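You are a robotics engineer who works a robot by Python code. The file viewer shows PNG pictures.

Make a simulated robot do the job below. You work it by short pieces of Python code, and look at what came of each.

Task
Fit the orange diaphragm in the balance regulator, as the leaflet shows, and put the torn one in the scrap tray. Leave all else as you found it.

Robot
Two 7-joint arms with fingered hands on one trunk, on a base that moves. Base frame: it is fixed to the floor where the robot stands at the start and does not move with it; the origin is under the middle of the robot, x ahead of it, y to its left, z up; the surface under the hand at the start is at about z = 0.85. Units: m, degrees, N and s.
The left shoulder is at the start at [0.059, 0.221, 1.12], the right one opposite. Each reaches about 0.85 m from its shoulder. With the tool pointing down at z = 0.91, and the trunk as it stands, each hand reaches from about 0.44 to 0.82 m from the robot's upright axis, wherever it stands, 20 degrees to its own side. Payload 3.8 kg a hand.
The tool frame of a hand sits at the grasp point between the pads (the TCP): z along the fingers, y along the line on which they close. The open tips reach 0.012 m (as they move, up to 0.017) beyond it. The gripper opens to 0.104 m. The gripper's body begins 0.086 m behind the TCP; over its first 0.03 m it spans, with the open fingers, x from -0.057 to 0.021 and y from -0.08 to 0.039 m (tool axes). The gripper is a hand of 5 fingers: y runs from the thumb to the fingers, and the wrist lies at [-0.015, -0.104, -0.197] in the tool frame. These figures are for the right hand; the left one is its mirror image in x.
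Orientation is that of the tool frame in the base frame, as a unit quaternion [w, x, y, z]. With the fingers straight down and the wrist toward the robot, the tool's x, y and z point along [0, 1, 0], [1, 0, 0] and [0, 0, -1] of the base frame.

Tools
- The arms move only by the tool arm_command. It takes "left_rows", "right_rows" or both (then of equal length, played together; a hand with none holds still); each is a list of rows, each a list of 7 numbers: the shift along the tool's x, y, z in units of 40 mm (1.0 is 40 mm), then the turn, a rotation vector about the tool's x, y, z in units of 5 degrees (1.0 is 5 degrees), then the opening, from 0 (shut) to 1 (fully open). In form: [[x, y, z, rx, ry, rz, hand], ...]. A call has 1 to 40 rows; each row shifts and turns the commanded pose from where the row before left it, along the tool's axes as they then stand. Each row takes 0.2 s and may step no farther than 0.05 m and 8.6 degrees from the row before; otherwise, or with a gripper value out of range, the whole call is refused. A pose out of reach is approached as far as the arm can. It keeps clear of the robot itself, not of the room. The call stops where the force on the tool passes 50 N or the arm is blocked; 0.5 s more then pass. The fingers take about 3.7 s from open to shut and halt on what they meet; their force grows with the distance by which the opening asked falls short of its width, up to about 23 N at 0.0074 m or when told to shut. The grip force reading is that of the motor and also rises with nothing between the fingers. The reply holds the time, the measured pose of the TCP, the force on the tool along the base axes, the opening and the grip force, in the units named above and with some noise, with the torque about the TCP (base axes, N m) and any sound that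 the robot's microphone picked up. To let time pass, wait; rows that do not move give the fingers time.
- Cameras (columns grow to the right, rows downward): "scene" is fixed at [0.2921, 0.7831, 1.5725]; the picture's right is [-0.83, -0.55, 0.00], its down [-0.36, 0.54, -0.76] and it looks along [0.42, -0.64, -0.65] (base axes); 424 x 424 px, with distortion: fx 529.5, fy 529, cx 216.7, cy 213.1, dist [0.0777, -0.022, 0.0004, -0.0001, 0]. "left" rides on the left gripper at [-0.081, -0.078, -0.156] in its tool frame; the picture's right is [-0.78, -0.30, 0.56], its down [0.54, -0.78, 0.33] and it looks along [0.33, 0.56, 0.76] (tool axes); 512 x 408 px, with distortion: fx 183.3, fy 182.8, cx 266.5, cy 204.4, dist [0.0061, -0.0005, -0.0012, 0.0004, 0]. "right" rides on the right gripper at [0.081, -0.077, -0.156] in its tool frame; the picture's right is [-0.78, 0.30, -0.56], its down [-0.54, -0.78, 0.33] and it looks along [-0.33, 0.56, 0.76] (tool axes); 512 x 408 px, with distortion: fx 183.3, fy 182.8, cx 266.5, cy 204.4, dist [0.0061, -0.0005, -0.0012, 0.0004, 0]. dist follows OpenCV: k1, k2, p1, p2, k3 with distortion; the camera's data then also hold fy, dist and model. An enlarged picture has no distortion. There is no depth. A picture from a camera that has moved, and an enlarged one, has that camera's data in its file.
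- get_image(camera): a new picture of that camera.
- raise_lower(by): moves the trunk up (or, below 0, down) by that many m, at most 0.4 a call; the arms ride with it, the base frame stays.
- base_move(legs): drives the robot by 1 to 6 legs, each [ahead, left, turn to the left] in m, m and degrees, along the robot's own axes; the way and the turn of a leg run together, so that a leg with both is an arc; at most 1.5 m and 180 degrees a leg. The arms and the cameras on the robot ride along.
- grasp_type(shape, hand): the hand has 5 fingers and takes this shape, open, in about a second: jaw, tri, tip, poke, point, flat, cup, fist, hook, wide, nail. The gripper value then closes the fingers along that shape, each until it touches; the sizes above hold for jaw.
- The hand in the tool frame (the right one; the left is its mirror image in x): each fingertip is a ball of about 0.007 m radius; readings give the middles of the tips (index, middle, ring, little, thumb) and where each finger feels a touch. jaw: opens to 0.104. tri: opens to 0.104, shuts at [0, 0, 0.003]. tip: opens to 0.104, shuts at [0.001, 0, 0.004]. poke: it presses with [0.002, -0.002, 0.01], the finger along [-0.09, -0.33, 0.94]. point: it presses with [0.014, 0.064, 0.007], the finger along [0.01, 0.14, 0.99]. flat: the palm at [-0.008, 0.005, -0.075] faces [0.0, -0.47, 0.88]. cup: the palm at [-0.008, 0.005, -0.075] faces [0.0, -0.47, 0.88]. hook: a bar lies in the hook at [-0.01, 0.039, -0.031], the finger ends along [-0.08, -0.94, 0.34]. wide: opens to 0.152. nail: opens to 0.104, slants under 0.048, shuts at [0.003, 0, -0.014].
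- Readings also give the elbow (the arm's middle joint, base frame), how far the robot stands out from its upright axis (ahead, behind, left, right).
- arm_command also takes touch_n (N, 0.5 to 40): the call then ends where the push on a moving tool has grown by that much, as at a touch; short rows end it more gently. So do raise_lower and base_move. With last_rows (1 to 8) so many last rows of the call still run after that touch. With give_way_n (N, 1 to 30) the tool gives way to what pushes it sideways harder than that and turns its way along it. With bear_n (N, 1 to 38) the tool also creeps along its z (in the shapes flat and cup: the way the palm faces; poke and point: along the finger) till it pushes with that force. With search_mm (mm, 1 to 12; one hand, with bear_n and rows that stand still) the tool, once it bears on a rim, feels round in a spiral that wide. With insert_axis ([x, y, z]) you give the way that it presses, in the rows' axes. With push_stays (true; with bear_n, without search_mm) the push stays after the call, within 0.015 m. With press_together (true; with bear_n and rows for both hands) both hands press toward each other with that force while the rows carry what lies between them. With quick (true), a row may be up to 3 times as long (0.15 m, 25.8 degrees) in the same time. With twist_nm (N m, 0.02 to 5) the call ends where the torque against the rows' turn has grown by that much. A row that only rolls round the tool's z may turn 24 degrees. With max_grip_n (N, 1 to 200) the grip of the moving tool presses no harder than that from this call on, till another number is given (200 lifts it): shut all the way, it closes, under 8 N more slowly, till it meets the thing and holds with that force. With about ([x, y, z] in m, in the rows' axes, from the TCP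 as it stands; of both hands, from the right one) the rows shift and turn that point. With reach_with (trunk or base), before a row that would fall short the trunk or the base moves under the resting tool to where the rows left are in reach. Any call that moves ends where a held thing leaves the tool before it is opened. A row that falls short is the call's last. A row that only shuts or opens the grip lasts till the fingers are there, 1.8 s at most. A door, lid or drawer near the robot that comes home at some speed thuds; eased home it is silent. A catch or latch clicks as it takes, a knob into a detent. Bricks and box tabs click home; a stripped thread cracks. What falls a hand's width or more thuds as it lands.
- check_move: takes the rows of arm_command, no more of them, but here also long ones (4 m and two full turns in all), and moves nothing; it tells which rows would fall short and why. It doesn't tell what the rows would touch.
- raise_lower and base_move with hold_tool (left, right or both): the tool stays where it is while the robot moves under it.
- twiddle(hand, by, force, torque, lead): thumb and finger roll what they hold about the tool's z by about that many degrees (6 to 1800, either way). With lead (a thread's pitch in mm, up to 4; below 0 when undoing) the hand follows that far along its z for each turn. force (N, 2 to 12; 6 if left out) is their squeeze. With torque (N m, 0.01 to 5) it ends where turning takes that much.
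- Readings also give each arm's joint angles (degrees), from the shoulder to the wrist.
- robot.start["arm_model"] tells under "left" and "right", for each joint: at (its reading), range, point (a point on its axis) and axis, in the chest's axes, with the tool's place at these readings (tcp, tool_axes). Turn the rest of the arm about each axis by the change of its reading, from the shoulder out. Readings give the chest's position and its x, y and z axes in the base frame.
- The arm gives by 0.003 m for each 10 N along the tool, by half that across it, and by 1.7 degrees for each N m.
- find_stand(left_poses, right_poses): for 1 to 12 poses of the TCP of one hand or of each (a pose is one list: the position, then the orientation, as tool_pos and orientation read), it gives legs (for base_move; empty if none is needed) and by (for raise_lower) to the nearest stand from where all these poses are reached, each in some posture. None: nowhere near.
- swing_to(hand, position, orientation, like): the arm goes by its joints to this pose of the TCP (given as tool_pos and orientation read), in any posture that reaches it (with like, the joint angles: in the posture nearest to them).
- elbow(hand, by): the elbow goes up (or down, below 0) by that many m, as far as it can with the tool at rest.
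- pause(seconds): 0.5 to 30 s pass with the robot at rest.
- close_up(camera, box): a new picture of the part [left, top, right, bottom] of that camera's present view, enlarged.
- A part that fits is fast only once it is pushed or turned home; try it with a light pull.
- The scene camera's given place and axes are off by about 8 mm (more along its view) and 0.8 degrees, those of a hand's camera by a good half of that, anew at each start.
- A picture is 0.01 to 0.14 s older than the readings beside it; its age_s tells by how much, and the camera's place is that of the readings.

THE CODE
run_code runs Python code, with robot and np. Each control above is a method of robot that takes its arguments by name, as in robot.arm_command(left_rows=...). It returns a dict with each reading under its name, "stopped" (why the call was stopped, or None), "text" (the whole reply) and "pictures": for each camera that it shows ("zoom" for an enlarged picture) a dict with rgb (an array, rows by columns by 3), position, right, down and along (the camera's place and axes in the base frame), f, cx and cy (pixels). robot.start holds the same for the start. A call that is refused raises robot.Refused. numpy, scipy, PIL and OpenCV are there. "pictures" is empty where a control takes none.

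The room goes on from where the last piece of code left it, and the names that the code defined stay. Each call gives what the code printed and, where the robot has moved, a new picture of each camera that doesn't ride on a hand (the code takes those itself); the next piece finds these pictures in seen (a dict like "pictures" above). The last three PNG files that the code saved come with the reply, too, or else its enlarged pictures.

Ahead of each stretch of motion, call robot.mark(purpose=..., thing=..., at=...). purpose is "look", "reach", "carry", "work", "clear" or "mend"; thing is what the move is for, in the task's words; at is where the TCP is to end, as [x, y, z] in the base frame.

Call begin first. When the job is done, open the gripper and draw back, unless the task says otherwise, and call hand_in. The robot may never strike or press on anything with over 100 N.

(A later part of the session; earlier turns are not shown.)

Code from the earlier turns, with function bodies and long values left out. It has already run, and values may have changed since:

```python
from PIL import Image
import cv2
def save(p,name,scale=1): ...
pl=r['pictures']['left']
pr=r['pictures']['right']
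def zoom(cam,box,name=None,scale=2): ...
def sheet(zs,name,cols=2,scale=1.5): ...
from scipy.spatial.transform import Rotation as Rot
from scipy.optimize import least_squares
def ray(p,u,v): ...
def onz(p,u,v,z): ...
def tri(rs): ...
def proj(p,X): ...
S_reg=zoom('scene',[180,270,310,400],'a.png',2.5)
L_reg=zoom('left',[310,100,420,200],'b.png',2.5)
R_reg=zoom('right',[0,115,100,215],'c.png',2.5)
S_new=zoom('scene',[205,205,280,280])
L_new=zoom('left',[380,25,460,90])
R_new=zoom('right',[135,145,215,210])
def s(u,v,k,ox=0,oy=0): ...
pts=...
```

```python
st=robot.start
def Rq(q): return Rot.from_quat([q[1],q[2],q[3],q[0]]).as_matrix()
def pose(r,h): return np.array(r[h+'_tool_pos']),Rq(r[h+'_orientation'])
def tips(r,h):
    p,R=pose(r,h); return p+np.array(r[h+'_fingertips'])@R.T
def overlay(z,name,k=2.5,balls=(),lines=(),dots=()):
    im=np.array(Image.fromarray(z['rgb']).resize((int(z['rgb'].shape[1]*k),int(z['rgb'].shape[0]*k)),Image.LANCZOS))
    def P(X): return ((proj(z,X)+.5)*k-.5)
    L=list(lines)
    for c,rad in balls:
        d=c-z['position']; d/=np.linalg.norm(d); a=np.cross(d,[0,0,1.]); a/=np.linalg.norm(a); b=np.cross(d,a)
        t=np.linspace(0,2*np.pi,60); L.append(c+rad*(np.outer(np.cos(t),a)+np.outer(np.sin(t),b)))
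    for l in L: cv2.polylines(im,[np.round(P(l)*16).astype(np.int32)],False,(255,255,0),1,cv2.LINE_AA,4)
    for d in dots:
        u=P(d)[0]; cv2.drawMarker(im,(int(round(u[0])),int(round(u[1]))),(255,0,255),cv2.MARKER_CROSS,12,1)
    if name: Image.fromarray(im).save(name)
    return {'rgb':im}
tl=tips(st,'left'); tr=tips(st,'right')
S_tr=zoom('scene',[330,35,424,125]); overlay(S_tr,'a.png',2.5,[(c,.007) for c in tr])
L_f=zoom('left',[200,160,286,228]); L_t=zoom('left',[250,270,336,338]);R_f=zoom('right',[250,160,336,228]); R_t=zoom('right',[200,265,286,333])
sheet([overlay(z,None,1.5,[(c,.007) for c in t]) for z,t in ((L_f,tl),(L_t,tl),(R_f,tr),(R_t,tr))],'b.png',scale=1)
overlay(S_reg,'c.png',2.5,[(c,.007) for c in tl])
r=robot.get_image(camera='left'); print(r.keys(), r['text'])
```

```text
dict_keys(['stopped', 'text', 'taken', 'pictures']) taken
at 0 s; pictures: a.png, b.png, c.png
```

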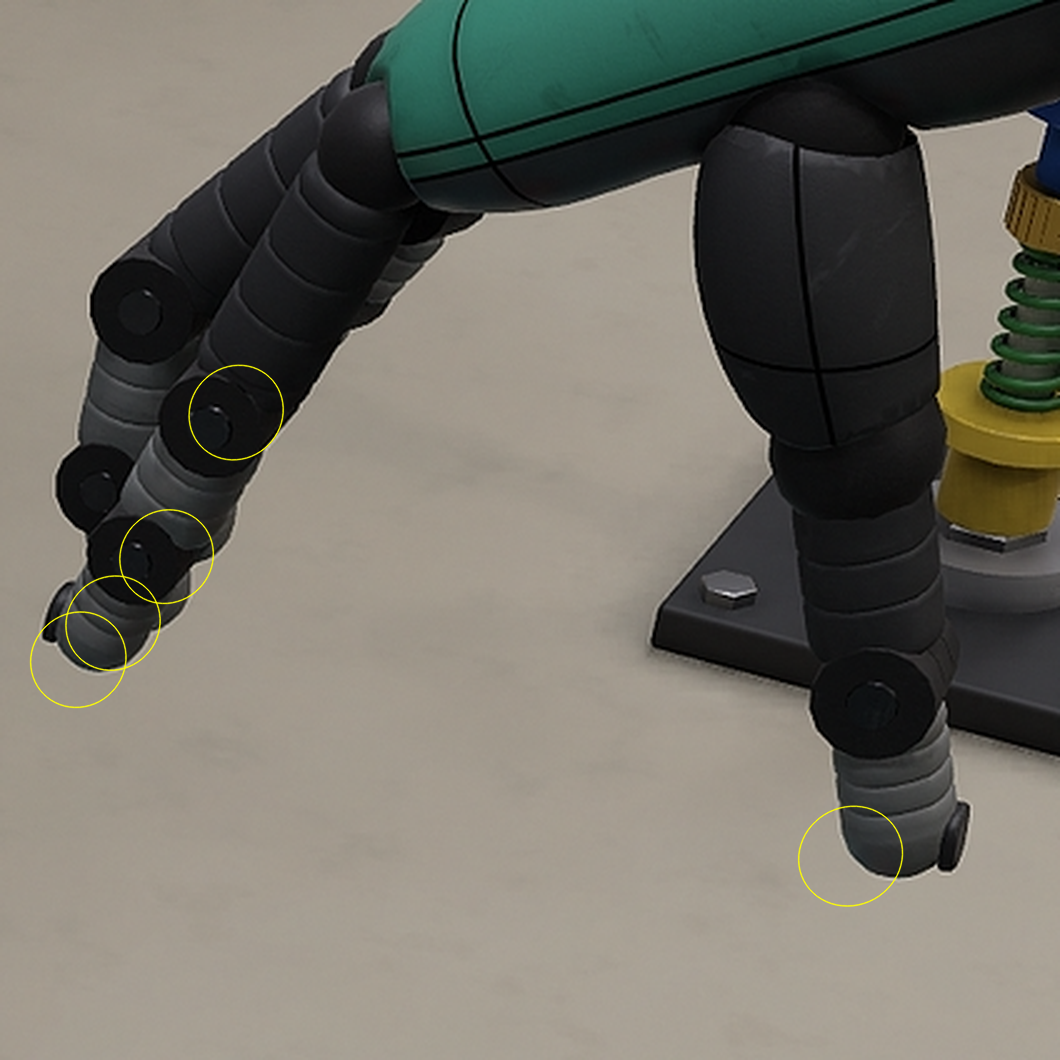

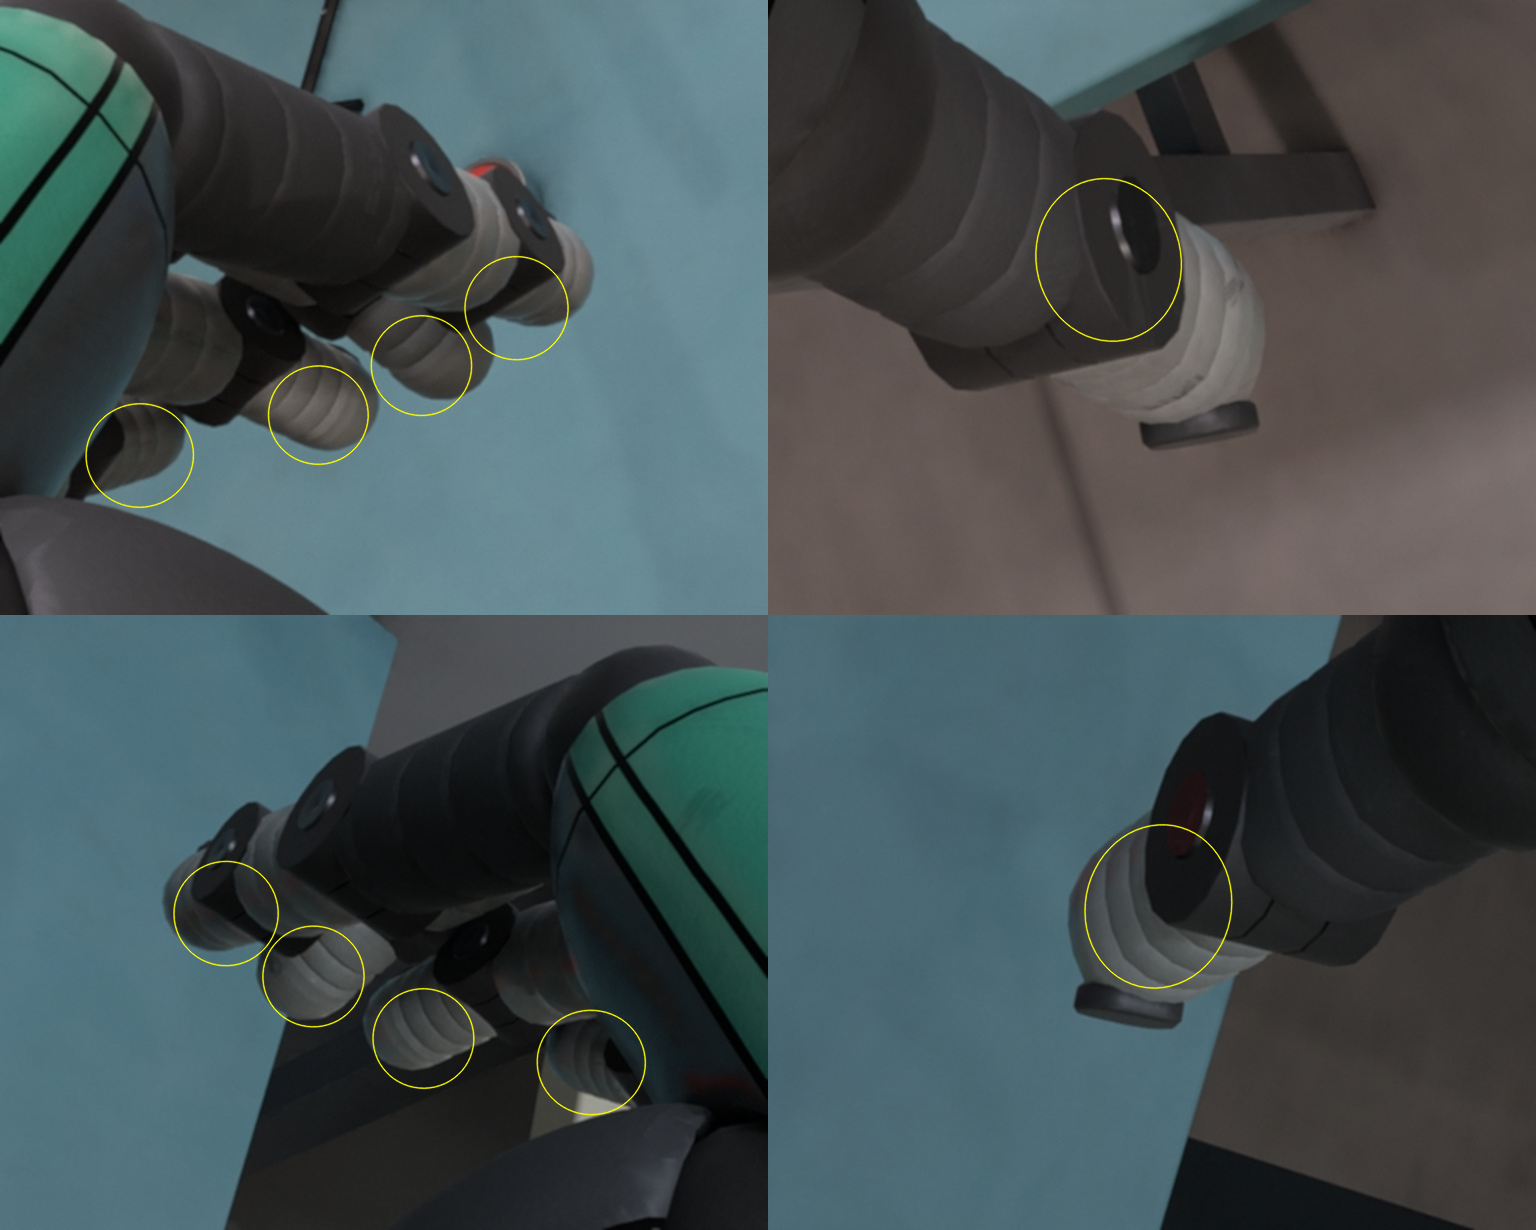

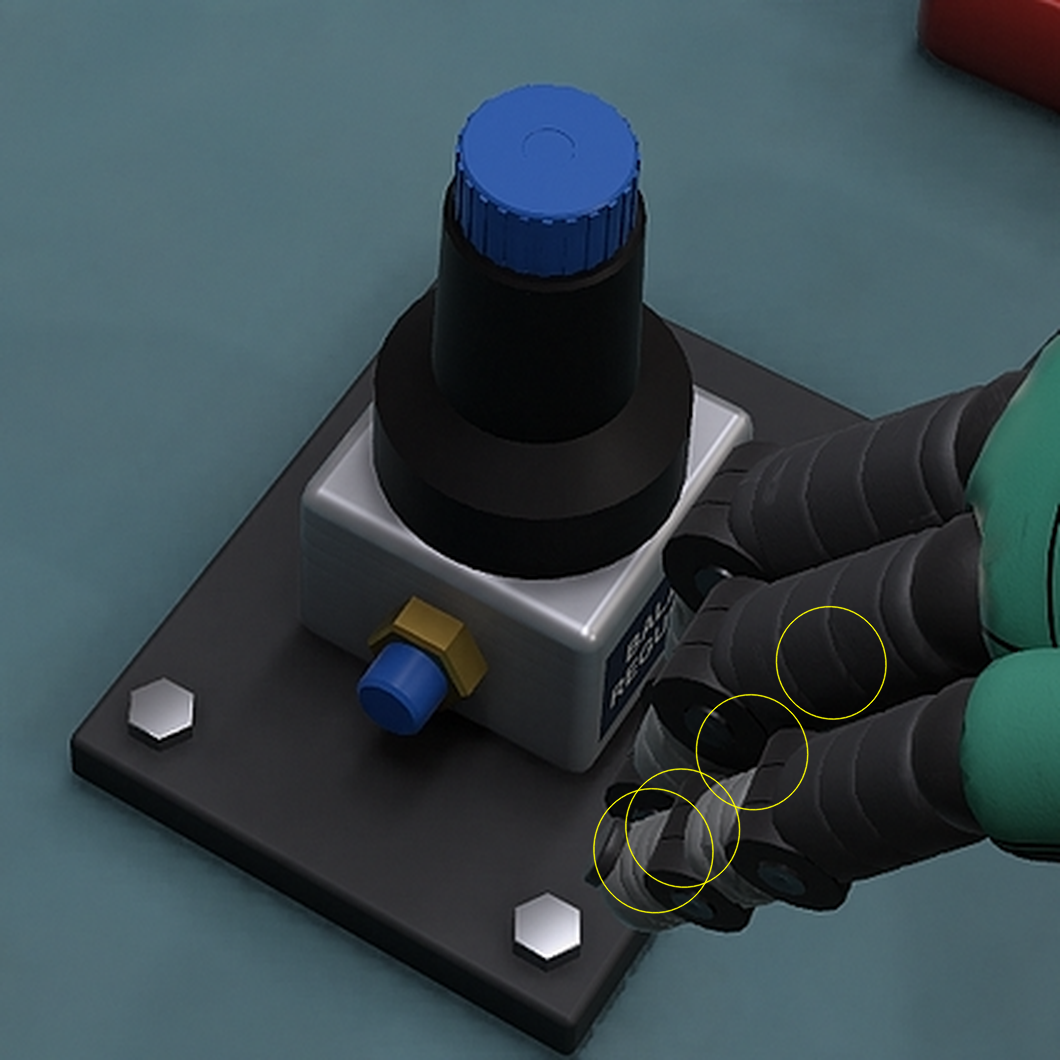

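```python
for z in (pl,L_reg,L_new,L_f,L_t): print(z['position'],z['along'],z['f'],z['cx'],z['cy'])
S_a=zoom('scene',[160,185,232,257]); S_b=zoom('scene',[10,335,82,407]); S_c=zoom('scene',[115,70,205,160]);S_d=zoom('scene',[110,165,200,255])
L_a=zoom('left',[305,8,391,92]); L_b=zoom('left',[220,105,306,173]); R_a=zoom('right',[130,65,225,155]); R_b=zoom('right',[215,10,301,78]); R_c=zoom('right',[250,125,336,193])
sheet([S_a,S_b,S_c,S_d],'a.png')
sheet([L_a,L_b,R_a,R_b],'b.png')
save(R_c,'c.png',1.5)
```

```text
[0.2813 0.3931 1.2618] [ 0.5549  0.3339 -0.7619] 183.3 266.5 204.4
[0.2813 0.3931 1.2618] [ 0.5549  0.3339 -0.7619] 751.0 -145.8 426.8
[0.2813 0.3931 1.2618] [ 0.5549  0.3339 -0.7619] 1161.5 -706.3 1126.7
[0.2813 0.3931 1.2618] [ 0.5549  0.3339 -0.7619] 1092.1 395.8 266.7
[0.2813 0.3931 1.2618] [ 0.5549  0.3339 -0.7619] 1092.1 98.3 -390.2
at 0 s; pictures: a.png, b.png, c.png
```

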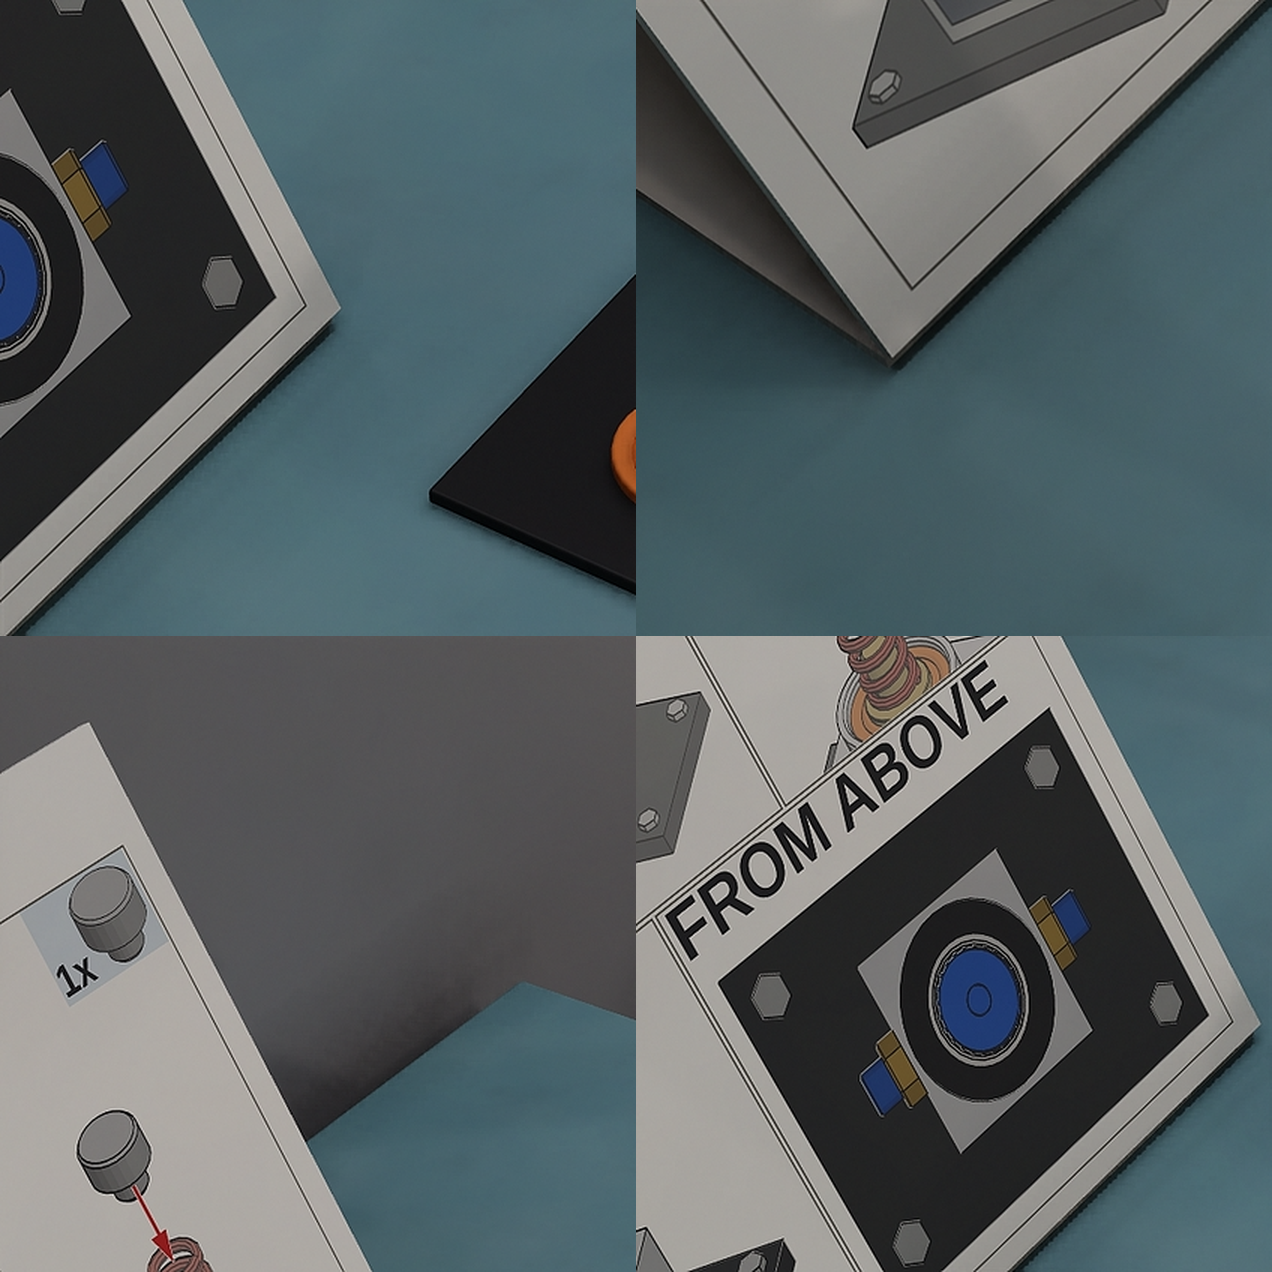

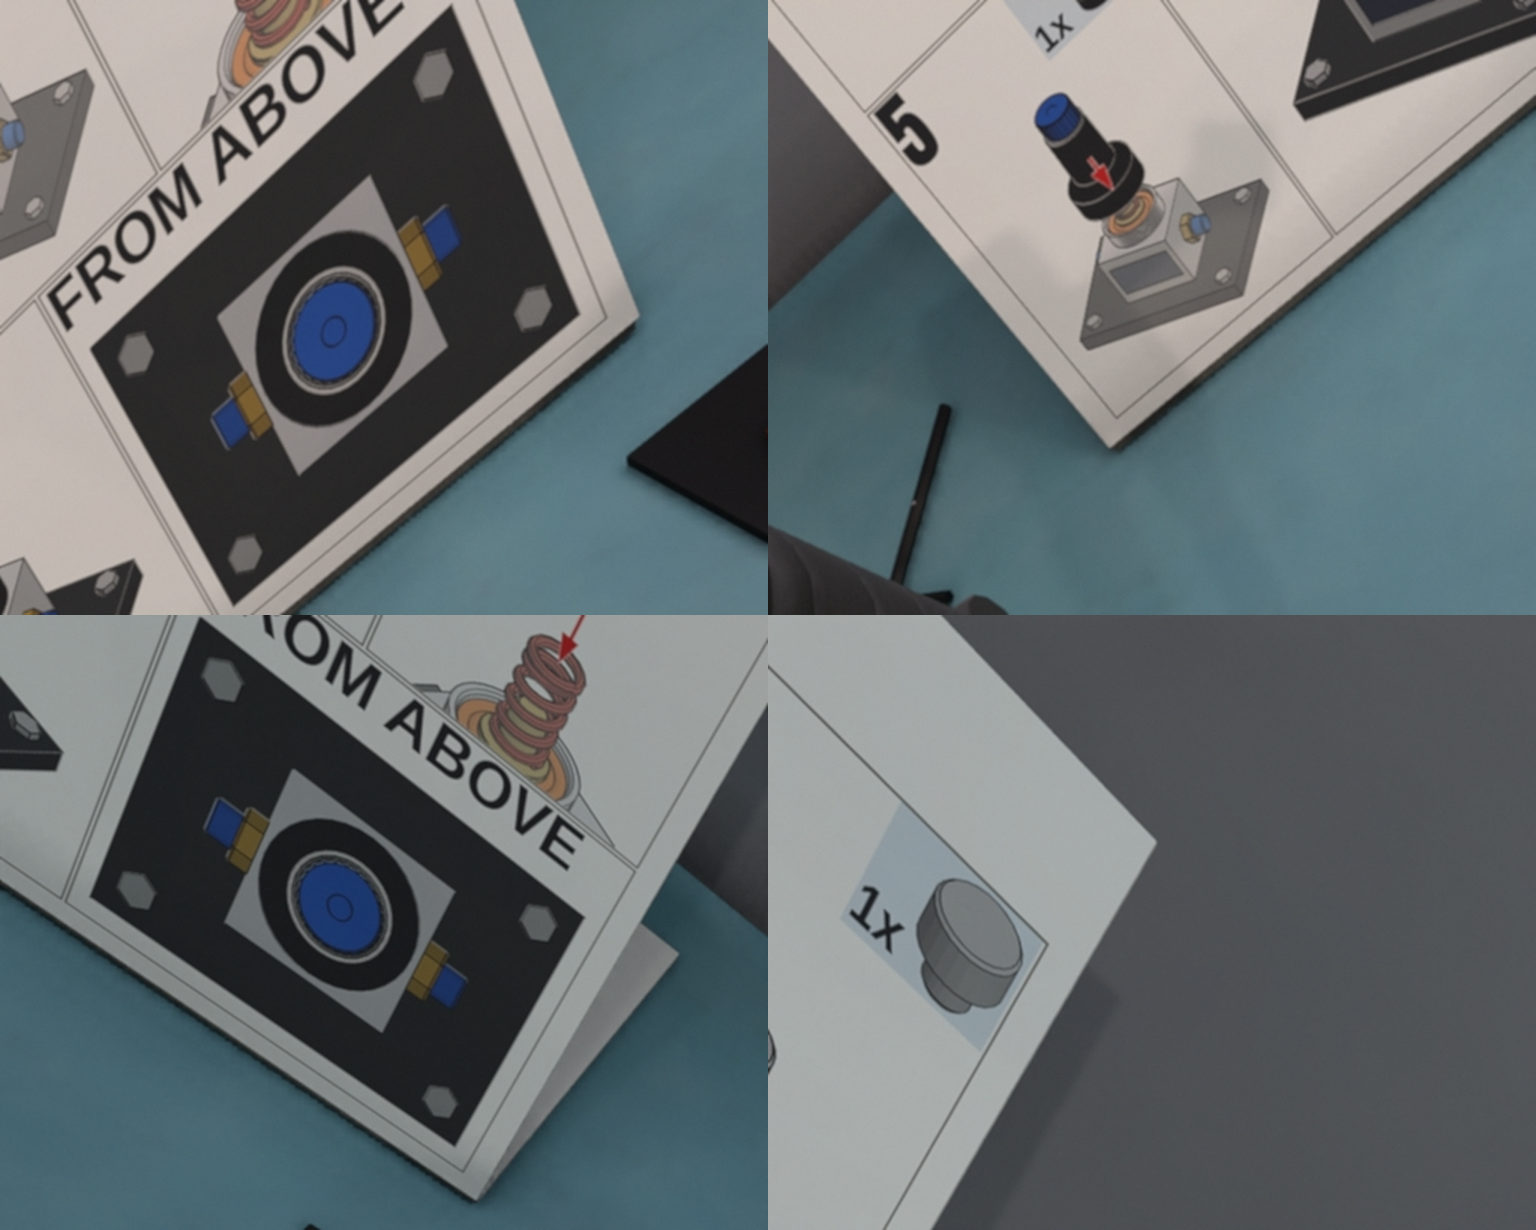

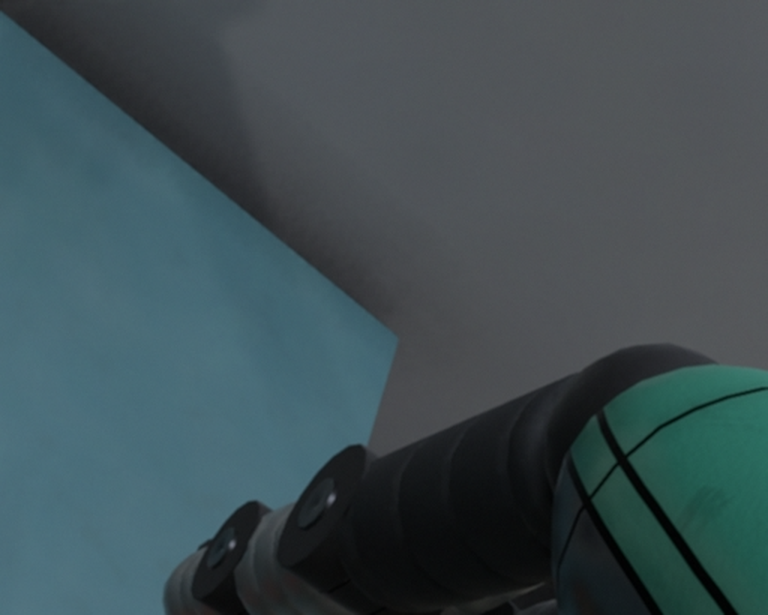

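```python
OBS=[] # (cam, pic, name or fixed xyz, (u,v), sigma px, group)
def ob(cam,p,name,uv,sig=0.8,g=0): OBS.append((cam,p,name,uv,sig,g))
for k,v in pts.items():
    for cam,(p,uv) in zip(('scene','left','right'),v): ob(cam,p,k,uv,1.2)
ob('scene',S_reg,'knob',s(549,149,2.5)); ob('left',L_reg,'knob',s(437,165,2.5))
ob('scene',S_reg,'bFL',s(161,709,2.5)); ob('left',L_reg,'bFL',s(221,625,2.5))
ob('scene',S_reg,'bNL',s(547,927,2.5)); ob('left',L_reg,'bNL',s(409,875,2.5))
ob('right',R_reg,'bFR',s(658,476,2.5)); ob('left',L_reg,'bFR',s(720,271,2.5))
ob('right',R_reg,'bNR',s(171,837,2.5)); ob('left',L_reg,'bNR',s(994,504,2.5))
ob('scene',S_a,'lBR',s(306,306,1.5)); ob('left',L_a,'lBR',s(607,317,1.5)); ob('right',R_a,'lBR',s(464,1171,1.5,0,615))
ob('scene',S_b,'lBL',s(912,289,1.5,636)); ob('left',L_b,'lBL',s(1117,417,1.5,768))
ob('scene',S_c,'lTR',s(123,846,1.5,0,636)); ob('right',R_b,'lTR',s(1048,943,1.5,768,615))
ob('scene',S_c,'tFR',s(524,982,1.5,0,636)); ob('right',R_c,'tFR',s(399,338,1.5))
for n,a,b,c in (('f1',(770,996),(136,354),(222,679)),('f2',(1041,767),(433,74),(538,922)),('f3',(1165,1003),(533,308),(440,1101)),('f4',(911,1242),(245,553),(136,890)),('f5',(979,999),(334,331),(340,907))):
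    ob('scene',S_d,n,s(*a,1.5,636,636)); ob('left',L_a,n,s(*b,1.5)); ob('right',R_a,n,s(*c,1.5,0,615))
nomR=np.array([[0.006,0.0583,0.003],[-0.011,0.0593,0.0038],[-0.028,0.060,0],[-0.043,0.0568,-0.019],[0,-0.0595,0.002]]); nomL=nomR*[-1,1,1]
pL,RL=pose(st,'left'); pR,RR=pose(st,'right')
TL=pL+nomL@RL.T; TR=pR+nomR@RR.T
for i,uv in enumerate([(545,272),(443,348),(328,399),(132,425)]): ob('left',L_f,TL[i],s(*uv,1.5),4)
ob('left',L_t,TL[4],s(1190,338,1.5,768),6)
for i,uv in enumerate([(217,897),(308,970),(414,1021),(602,1046)]): ob('right',R_f,TR[i],s(*uv,1.5,0,615),4)
ob('right',R_t,TR[4],s(1143,920,1.5,768,615),6)
ob('scene',S_tr,TR[0],s(103,625,2.5),2.5); ob('scene',S_tr,TR[4],s(896,827,2.5),2.5); ob('scene',S_reg,TL[3],s(662,872,2.5),4)
CI={'scene':0,'left':1,'right':2}
CAL={c:np.zeros(6) for c in CI}
def corr(p,cam,d=None,e=None):
    if d is None: d=CAL[cam]
    M=np.stack([p['right'],p['down'],p['along']],1); U,_,V=np.linalg.svd(M); M=U@V
    q=dict(p); q['position']=p['position']+M@d[:3]; M=M@Rot.from_rotvec(d[3:]).as_matrix()
    if e is not None:
        q['position']=q['position']+e[:3]; M=Rot.from_rotvec(e[3:]).as_matrix()@M
    q['right'],q['down'],q['along']=M.T; return q
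EXTRA=[]
def BA(show=True):
    global PT,GE
    names=sorted({o[2] for o in OBS if isinstance(o[2],str)})
    groups=sorted({(o[0],o[5]) for o in OBS if o[0]!='scene'})
    X0=[tri([ray(corr(o[1],o[0]),*o[3]) for o in OBS if isinstance(o[2],str) and o[2]==n])[0] for n in names]
    x0=np.r_[np.concatenate([CAL[c] for c in CI]),np.ravel(X0),np.zeros(6*len(groups))]
    n0=18+3*len(names)
    def f(x,det=False):
        P={n:x[18+3*i:21+3*i] for i,n in enumerate(names)}; res=[]; cache={}
        for cam,p,n,uv,sig,g in OBS:
            if id(p) not in cache:
                e=None if cam=='scene' else x[n0+6*groups.index((cam,g)):][:6]
                cache[id(p)]=corr(p,cam,x[6*CI[cam]:6*CI[cam]+6],e)
            r_=(proj(cache[id(p)],P[n] if isinstance(n,str) else n)[0]-uv)
            if det and np.abs(r_/sig).max()>1.5: print('  res',cam,g,n,r_)
            res+=list(r_/sig)
        res+=list(x[:6]/[.007,.007,.012,.012,.012,.012]); res+=list(x[6:18]/np.tile([.004,.004,.006,.007,.007,.007],2))
        res+=list(x[n0:]/np.tile([.0003]*3+[.0008]*3,len(groups)))
        for grp in (['m1','m2','m3','m4'],['bFL','bNL','bFR','bNR']):
            zs=np.array([P[n][2] for n in grp]); res+=list((zs-zs.mean())/.0002)
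        c=np.mean([P[n] for n in ['bFL','bNL','bFR','bNR']],0); res+=list((P['knob'][:2]-c[:2])/.0004)
        res.append((P['lBR'][2]-P['lBL'][2])/.0002); res.append((P['m1'][2]-P['tFR'][2]-.003)/.001)
        for fn in EXTRA: res+=list(np.atleast_1d(fn(P)))
        return np.array(res)
    so=least_squares(f,x0,x_scale=0.001); x=so.x; f(x,show)
    sd=np.sqrt(np.diag(np.linalg.inv(so.jac.T@so.jac)))
    for c in CI: CAL[c]=x[6*CI[c]:6*CI[c]+6]
    PT={n:x[18+3*i:21+3*i] for i,n in enumerate(names)}
    GE={g:x[n0+6*i:n0+6*i+6] for i,g in enumerate(groups)}
    if show:
        print('cost',so.cost,len(so.fun)-len(x))
        for c in CI: print(c,CAL[c],sd[6*CI[c]:6*CI[c]+6])
        for i,n in enumerate(names):
            if n[0]!='f': print(n,PT[n],sd[18+3*i:21+3*i])
        for g in GE: print(g,GE[g])
BA()
```

```text
cost 19.75762145409857 79
scene [-0.0011  0.0006  0.0162 -0.0032  0.002  -0.006 ] [0.0017 0.0015 0.0015 0.0019 0.0021 0.0019]
left [-0.0049  0.0035  0.0184  0.0026  0.0011 -0.0055] [0.0006 0.0006 0.0009 0.0023 0.0022 0.0015]
right [0.0006 0.0017 0.0036 0.0025 0.0025 0.0038] [0.0008 0.0008 0.001  0.0028 0.0027 0.0018]
bFL [0.5819 0.3884 0.8647] [0.001  0.0006 0.0012]
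bFR [0.5837 0.2641 0.8647] [0.001  0.0006 0.0012]
bNL [0.4977 0.3874 0.8647] [0.0009 0.0006 0.0012]
bNR [0.4994 0.2631 0.8647] [0.0009 0.0006 0.0012]
boss [0.6765 0.1163 0.875 ] [0.0011 0.0008 0.0013]
knob [0.5407 0.3254 0.9891] [0.0009 0.0005 0.001 ]
lBL [0.771  0.5319 0.8604] [0.0016 0.0009 0.0014]
lBR [0.776  0.129  0.8605] [0.0014 0.0009 0.0014]
lTR [0.9075 0.131  1.0884] [0.0014 0.0008 0.0012]
m1 [0.7236 0.0578 0.8531] [0.0013 0.0009 0.0013]
m2 [0.6349 0.0566 0.8531] [0.0011 0.0009 0.0013]
m3 [0.6334 0.156  0.853 ] [0.0011 0.0007 0.0013]
m4 [0.7225 0.1574 0.8529] [0.0013 0.0008 0.0013]
tFR [ 1.025  -0.1972  0.8499] [0.0026 0.0022 0.0018]
('left', 0) [ 0.      0.     -0.     -0.0001 -0.      0.    ]
('right', 0) [-0.     -0.     -0.      0.     -0.0001 -0.    ]
at 0 s; pictures: none, as the robot has not moved
```

```python
C=np.array([0.5407,0.3256])
def circ(c,z,r,n=90):
    t=np.linspace(0,2*np.pi,n); return np.stack([c[0]+r*np.cos(t),c[1]+r*np.sin(t),np.full(n,z)],1)
def axdist(p,uv,c):
    o,d=ray(p,*uv); t=((c-o[:2])@d[:2])/(d[:2]@d[:2]); X=o+t*d; return round(float(np.linalg.norm(X[:2]-c)),4),round(float(X[2]),4)
def oncyl(p,uv,c,r,far=False):
    o,d=ray(p,*uv); a=d[:2]@d[:2]; b=(o[:2]-c)@d[:2]; cc=(o[:2]-c)@(o[:2]-c)-r*r; t=(-b+(1 if far else -1)*np.sqrt(b*b-a*cc))/a; return round(float((o+t*d)[2]),4)
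Sr=corr(S_reg,'scene')
for n,uv in (('knobL',(456,150)),('knobR',(641,155)),('towL',(441,215)),('towR',(648,215)),('towL2',(433,360)),('towR2',(639,375)),('skL',(373,400)),('skR',(693,400))): print(n,axdist(Sr,s(*uv,2.5),C))
print('knob base',oncyl(Sr,s(545,277,2.5),C,.0165),'tower top',oncyl(Sr,s(543,292,2.5),C,.019),'tower base',oncyl(Sr,s(535,441,2.5),C,.019),'skirt top',oncyl(Sr,s(530,521,2.5),C,.030),'skirt bot',oncyl(Sr,s(528,579,2.5),C,.030))
D=PT['boss'][:2]; Sn=corr(S_new,'scene')
for n,uv in (('bossL',(270,860)),('bossR',(329,860)),('dL',(206,905)),('dR',(389,908)),('plL',(239,895)),('plR',(356,897))): print(n,axdist(Sn,s(*uv,1.5,0,636),D))
print(oncyl(Sn,s(298,912,1.5,0,636),D,.007),oncyl(Sn,s(297,972,1.5,0,636),D,.0215))
M=[circ(C,.989,.0165),circ(C,.975,.019),circ(C,.931,.019),circ(C,.921,.030),circ(C,.903,.030)]
sheet([overlay(Sr,None,1.5,lines=M),overlay(corr(L_reg,'left'),None,1.5,lines=M)],'a.png',scale=1)
S0=corr(robot.start['pictures']['scene'],'scene')
for n,uv in (('tray',(327,218)),('tray',(385,239)),('tray',(357,290)),('tray',(293,263))): print(n,onz(S0,*uv,.88))
R0=corr(pr,'right')
for uv in ((238,417),(383,487),(317,603),(127,539)): print(onz(R0,*s(*uv,2),.88))
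print('bearing',onz(S0,62,432,.858),'edge',onz(S0,322,424,.85),onz(S0,418,196,.85))
L0=corr(pl,'left'); print([onz(L0,*s(*uv,2),.85) for uv in ((404,642),(1020,338),(478,300))])
```

```text
knobL (0.0163, 0.9879)
knobR (0.016, 0.9902)
towL (0.0185, 0.9706)
towR (0.0181, 0.9747)
towL2 (0.0188, 0.9301)
towR2 (0.019, 0.9304)
skL (0.0297, 0.9184)
skR (0.0293, 0.9256)
knob base 0.9747 tower top 0.9736 tower base 0.9322 skirt top 0.9234 skirt bot 0.9062
bossL (0.0067, 0.8693)
bossR (0.0067, 0.8702)
dL (0.021, 0.8548)
dR (0.0211, 0.8567)
plL (0.0135, 0.8581)
plR (0.0134, 0.8593)
0.86 0.8549
tray [ 0.5504 -0.002   0.88  ]
tray [ 0.4361 -0.0071  0.88  ]
tray [0.4308 0.1408 0.88  ]
tray [0.549  0.1447 0.88  ]
[0.5481 0.1465 0.88  ]
[0.55   0.0005 0.88  ]
[ 0.4346 -0.0007  0.88  ]
[0.4322 0.1444 0.88  ]
bearing [0.6726 0.5845 0.858 ] edge [0.3834 0.3736 0.85  ] [ 0.4317 -0.2102  0.85  ]
[array([0.3753, 0.8891, 0.85  ]), array([0.3796, 0.183 , 0.85  ]), array([0.8661, 0.6058, 0.85  ])]
at 0 s; pictures: a.png
```

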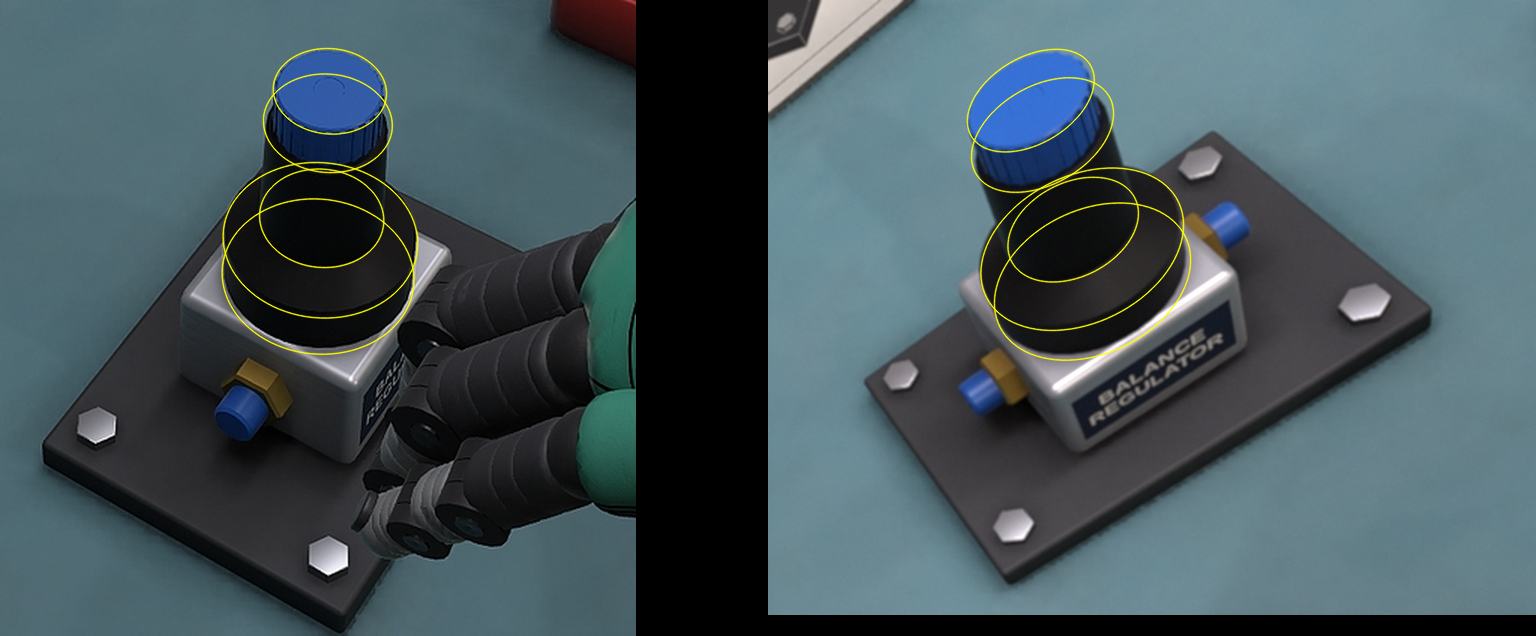

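```python
REF_S=zoom('scene',[210,275,282,347]); REF_L=zoom('left',[310,102,396,170]); REF_R=zoom('right',[0,115,86,183])
def Rdown(yaw=0.): return Rot.from_euler('z',yaw,degrees=True).as_matrix()@np.array([[0,1,0],[1,0,0],[0,0,-1.]]).T
LAST=robot.start
CMD={'left':[np.array([0.3600,0.4754,1.1054]),Rdown(0)],'right':[np.array([0.5206,-0.0267,1.1436]),Rdown(0)]}
GR={'left':1.,'right':1.}
def torows(p,R,Ps,Rs,gs):
    rows=[]
    for P,Rn,g in zip(Ps,Rs,gs):
        rows.append([*map(float,R.T@(P-p)/0.04),*map(float,np.degrees(Rot.from_matrix(R.T@Rn).as_rotvec())/5),float(np.clip(g,0,1))]); p,R=P,Rn
    return rows
def curve(W,rad=0.04):
    W=[np.array(w,float) for w in W]; out=[W[0]]
    for i in range(1,len(W)-1):
        a,b,c=W[i-1],W[i],W[i+1]; la=np.linalg.norm(b-a); lc=np.linalg.norm(c-b)
        rr=rad[i-1] if np.ndim(rad) else rad
        A=b+(a-b)/la*min(rr,la*(0.95 if i==1 else .5)); B=b+(c-b)/lc*min(rr,lc*(0.95 if i==len(W)-2 else .5))
        for t in np.linspace(0,1,15): out.append((1-t)**2*A+2*t*(1-t)*b+t*t*B)
    out.append(W[-1]); return np.array(out)
def plan(h,W,R1=None,g=None,step=0.03,n=None,rad=0.04,rot=(0,1),gw=(0,1)):
    p,R=CMD[h]; R1=R if R1 is None else R1; g0=GR[h]; g=g0 if g is None else g
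    c=curve([p]+list(W),rad); L=np.r_[0,np.cumsum(np.linalg.norm(np.diff(c,axis=0),axis=1))]
    rv=Rot.from_matrix(R.T@R1).as_rotvec()
    if n is None: n=int(max(2,np.ceil(1.33*L[-1]/step),np.ceil(1.4*np.degrees(np.linalg.norm(rv))/(rot[1]-rot[0])/7.5)))
    t=(np.arange(n)+.5)/n; v=np.minimum(1,np.minimum(t,1-t)/0.25+.08); u=np.cumsum(v)/v.sum()
    Ps=np.stack([np.interp(u*L[-1],L,c[:,k]) for k in range(3)],1)
    ur=np.clip((u-rot[0])/(rot[1]-rot[0]),0,1); ug=np.clip(((np.arange(n)+1)/n-gw[0])/(gw[1]-gw[0]),0,1)
    return torows(p,R,Ps,[R@Rot.from_rotvec(rv*x).as_matrix() for x in ur],g0+(g-g0)*ug)
def apply(h,rows):
    p,R=CMD[h]
    for r_ in rows:
        p=p+R@np.array(r_[:3])*.04; R=R@Rot.from_rotvec(np.radians(np.array(r_[3:6])*5)).as_matrix()
    CMD[h]=[p,R]; GR[h]=rows[-1][6]
def show(r,hs=('left','right')):
    for l in r['text'].split('\n'):
        if any(l.startswith(x) for x in ('trunk','robot x','stands','chest axes','left_elbow','right_elbow')): continue
        if l.startswith('left_') and 'left' not in hs or l.startswith('right_') and 'right' not in hs: continue
        print(l)
def run(left=None,right=None,quiet=False,**kw):
    global LAST
    a={}
    if left: a['left_rows']=left
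    if right: a['right_rows']=right
    r=robot.arm_command(**a,**kw); LAST=r
    hs=[h for h,x in (('left',left),('right',right)) if x]
    for h in hs:
        apply(h,a[h+'_rows'])
        if r['stopped'] or 'bear_n' in kw: CMD[h][0]=np.array(r[h+'_tool_pos'])
    if not quiet or r['stopped']: print('stopped:',r['stopped']); show(r,hs); print('cmd',[CMD[h][0] for h in hs])
    return r
def chk(h,poses):
    rows=torows(*CMD[h],[np.array(p) for p,y in poses],[Rdown(y) for p,y in poses],[1]*len(poses))
    print(h,robot.check_move(**{h+'_rows':rows})['text'])
for y in (0,15,-20): chk('left',[([*C,1.04],y),([*C,.966],y),([*C,1.06],y),([.53,.47,1.06],y),([.53,.47,.911],y)])
for y in (20,35,50): chk('right',[([*C,1.02],y),([*C,.925],y),([*C,1.0],y),([.491,.072,.95],y),([.491,.072,.873],y),([.55,.08,.95],y),([*D,.93],y),([*D,.872],y)])
```

```text
left every row is in reach
left fingertips at the last pose, as now bent (base frame): [[0.588, 0.464, 0.908], [0.589, 0.481, 0.907], [0.59, 0.498, 0.911], [0.587, 0.513, 0.93], [0.471, 0.47, 0.909]]
left every row is in reach
left fingertips at the last pose, as now bent (base frame): [[0.587, 0.479, 0.908], [0.584, 0.495, 0.907], [0.58, 0.512, 0.911], [0.574, 0.526, 0.93], [0.473, 0.454, 0.909]]
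left every row is in reach
left fingertips at the last pose, as now bent (base frame): [[0.582, 0.444, 0.908], [0.589, 0.46, 0.907], [0.596, 0.475, 0.911], [0.598, 0.49, 0.93], [0.474, 0.49, 0.909]]
right right hand would fall short: row 1, 2, 3, 4 (row 1: joint 2 at its end (1 is at the shoulder); short by 0.067 m and 3.0 degrees; another posture of the arm reaches the last pose; with reach_with the robot looks for a place from which the rows are in reach)
right fingertips at the last pose, as now bent (base frame): [[0.728, 0.142, 0.868], [0.735, 0.127, 0.867], [0.741, 0.111, 0.871], [0.744, 0.096, 0.89], [0.62, 0.097, 0.869]]
right right hand would fall short: row 1, 2, 3 (row 1: joint 2 at its end (1 is at the shoulder); short by 0.05 m and 4.0 degrees; another posture of the arm reaches the last pose; with reach_with the robot looks for a place from which the rows are in reach)
right fingertips at the last pose, as now bent (base frame): [[0.719, 0.155, 0.868], [0.73, 0.141, 0.867], [0.74, 0.128, 0.871], [0.747, 0.114, 0.89], [0.627, 0.083, 0.869]]
right right hand would fall short: row 1, 2, 3, 7, 8 (row 1: joint 2 at its end (1 is at the shoulder); short by 0.042 m and 5.0 degrees; another posture of the arm reaches the last pose; with reach_with the robot looks for a place from which the rows are in reach)
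right fingertips at the last pose, as now bent (base frame): [[0.708, 0.165, 0.868], [0.722, 0.155, 0.867], [0.735, 0.144, 0.871], [0.745, 0.133, 0.89], [0.638, 0.072, 0.869]]
at 0 s; pictures: scene, 046_zoom.png, 047_zoom.png, 048_zoom.png
```

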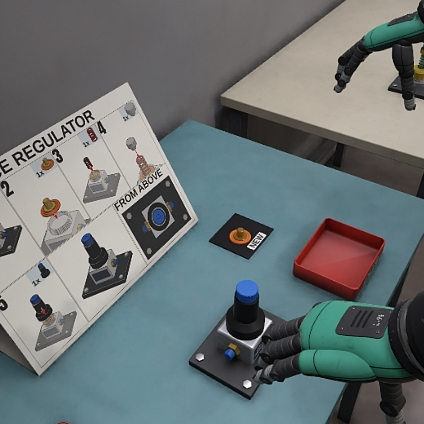

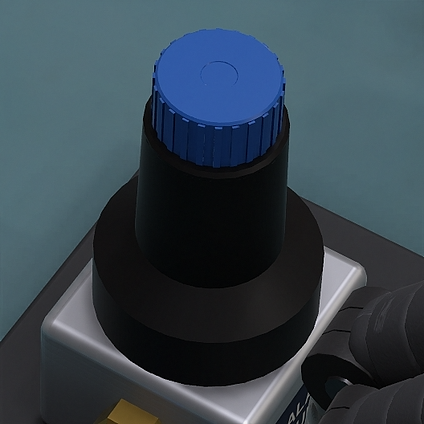

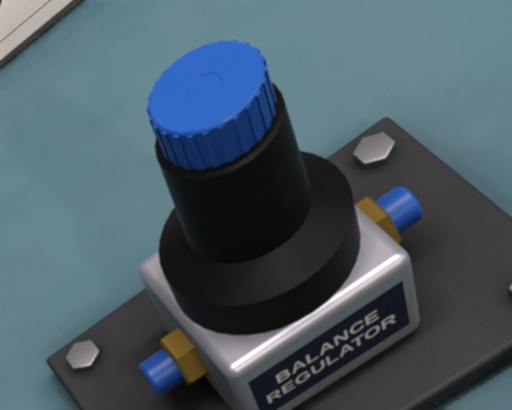

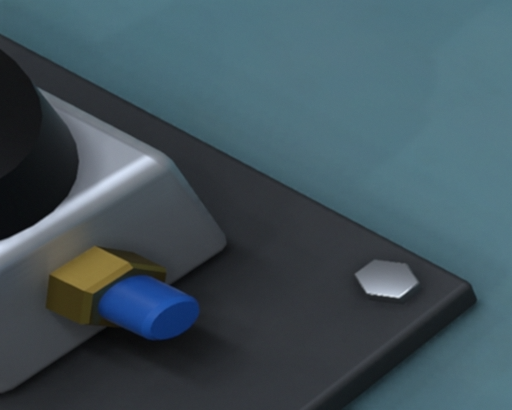

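```python
for y in (0,-20): chk('left',[([*C,1.02],y),([*C,.925],y),([*C,.97],y),([.491,.09,.95],y),([.491,.09,.873],y),([.55,.1,.95],y),([*D,.93],y),([*D,.872],y)])
robot.mark(purpose='reach',thing='bonnet of the balance regulator',at=[float(C[0]),float(C[1]),0.968])
r=robot.grasp_type(shape='tip',hand='left'); show(r,['left'])
rows=plan('left',[[*C,1.07],[*C,1.012]],g=0.62,step=0.04,rad=0.05)
r=run(left=rows)
pl1=robot.get_image(camera='left')['pictures']['left']; save(pl1,'a.png',2)
print(pl1['position'],pl1['along'])
def zat(cam,X,name=None,k=6,scale=2):
    p=corr(robot.get_image(camera=cam)['pictures'][cam],cam); u,v=proj(p,np.array(X,float))[0]
    H,W=p['rgb'].shape[:2]; w=np.ceil(W/k);h=np.ceil(H/k)
    l=int(np.clip(u-w/2,0,W-w)); t=int(np.clip(v-h/2,0,H-h))
    return zoom(cam,[l,t,l+w,t+h],name,scale)
M=[circ(C,.989,.016),circ(C,.906,.0295)]
B=[(c,.007) for c in tips(r,'left')[[0,4]]]
S1=zat('scene',[*C,1.0],k=4); L1=zat('left',[*C,.96],k=2.5)
overlay(corr(S1,'scene'),'b.png',2.5,B,M); overlay(corr(L1,'left'),'c.png',2.5,B,M,[PT[n] for n in ('bFL','bFR','bNL','bNR','knob')]);
```

```text
left every row is in reach
left fingertips at the last pose, as now bent (base frame): [[0.734, 0.11, 0.869], [0.735, 0.127, 0.868], [0.736, 0.144, 0.872], [0.733, 0.159, 0.891], [0.617, 0.116, 0.87]]
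left every row is in reach
left fingertips at the last pose, as now bent (base frame): [[0.728, 0.09, 0.869], [0.735, 0.106, 0.868], [0.742, 0.121, 0.872], [0.744, 0.137, 0.891], [0.621, 0.136, 0.87]]
time: 0.9
left_tool_pos: [0.3599, 0.4754, 1.1055]
left_orientation: [0.0, 0.708, 0.707, 0.0]
left_contact_force: [-0.5, 0.9, -0.3]
left_torque: [0.03, -0.05, -0.02]
left_grip_width: 0.1036
left_grasp_force: 0.1
left_shape: tip
left_fingertips: [[-0.0004, 0.0581, 0.0027], [0.0089, -0.0038, -0.0423], [0.0243, -0.0083, -0.0506], [0.0361, -0.009, -0.056], [-0.0001, -0.0596, 0.0018]]
left_joint angles: [10.3, 66.6, 54.2, 116.0, 79.0, -111.3, 6.9]
chest position: [0.0213, 0.0002, 1.1271]
stopped: None
time: 3.5
left_tool_pos: [0.5412, 0.326, 1.0119]
left_orientation: [0.0, 0.708, 0.707, 0.0]
left_contact_force: [-0.2, 0.8, -0.2]
left_torque: [0.01, 0.01, -0.01]
left_grip_width: 0.066
left_grasp_force: 0.0
left_shape: tip
left_fingertips: [[-0.0001, 0.0392, 0.004], [0.0096, -0.0042, -0.0468], [0.0246, -0.0069, -0.0549], [0.0368, -0.0076, -0.0615], [-0.0002, -0.0394, 0.0029]]
left_joint angles: [-15.4, 114.1, 29.4, 110.0, 89.1, -53.7, 38.4]
left joints allow a turn about the tool's z of: [140.0, -120.0]
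chest position: [0.02, 0.0, 1.1281]
cmd [array([0.5407, 0.3256, 1.012 ])]
[0.4627 0.2446 1.1684] [ 0.5563  0.3327 -0.7615]
at 4 s; pictures: scene, a.png, b.png, c.png
```

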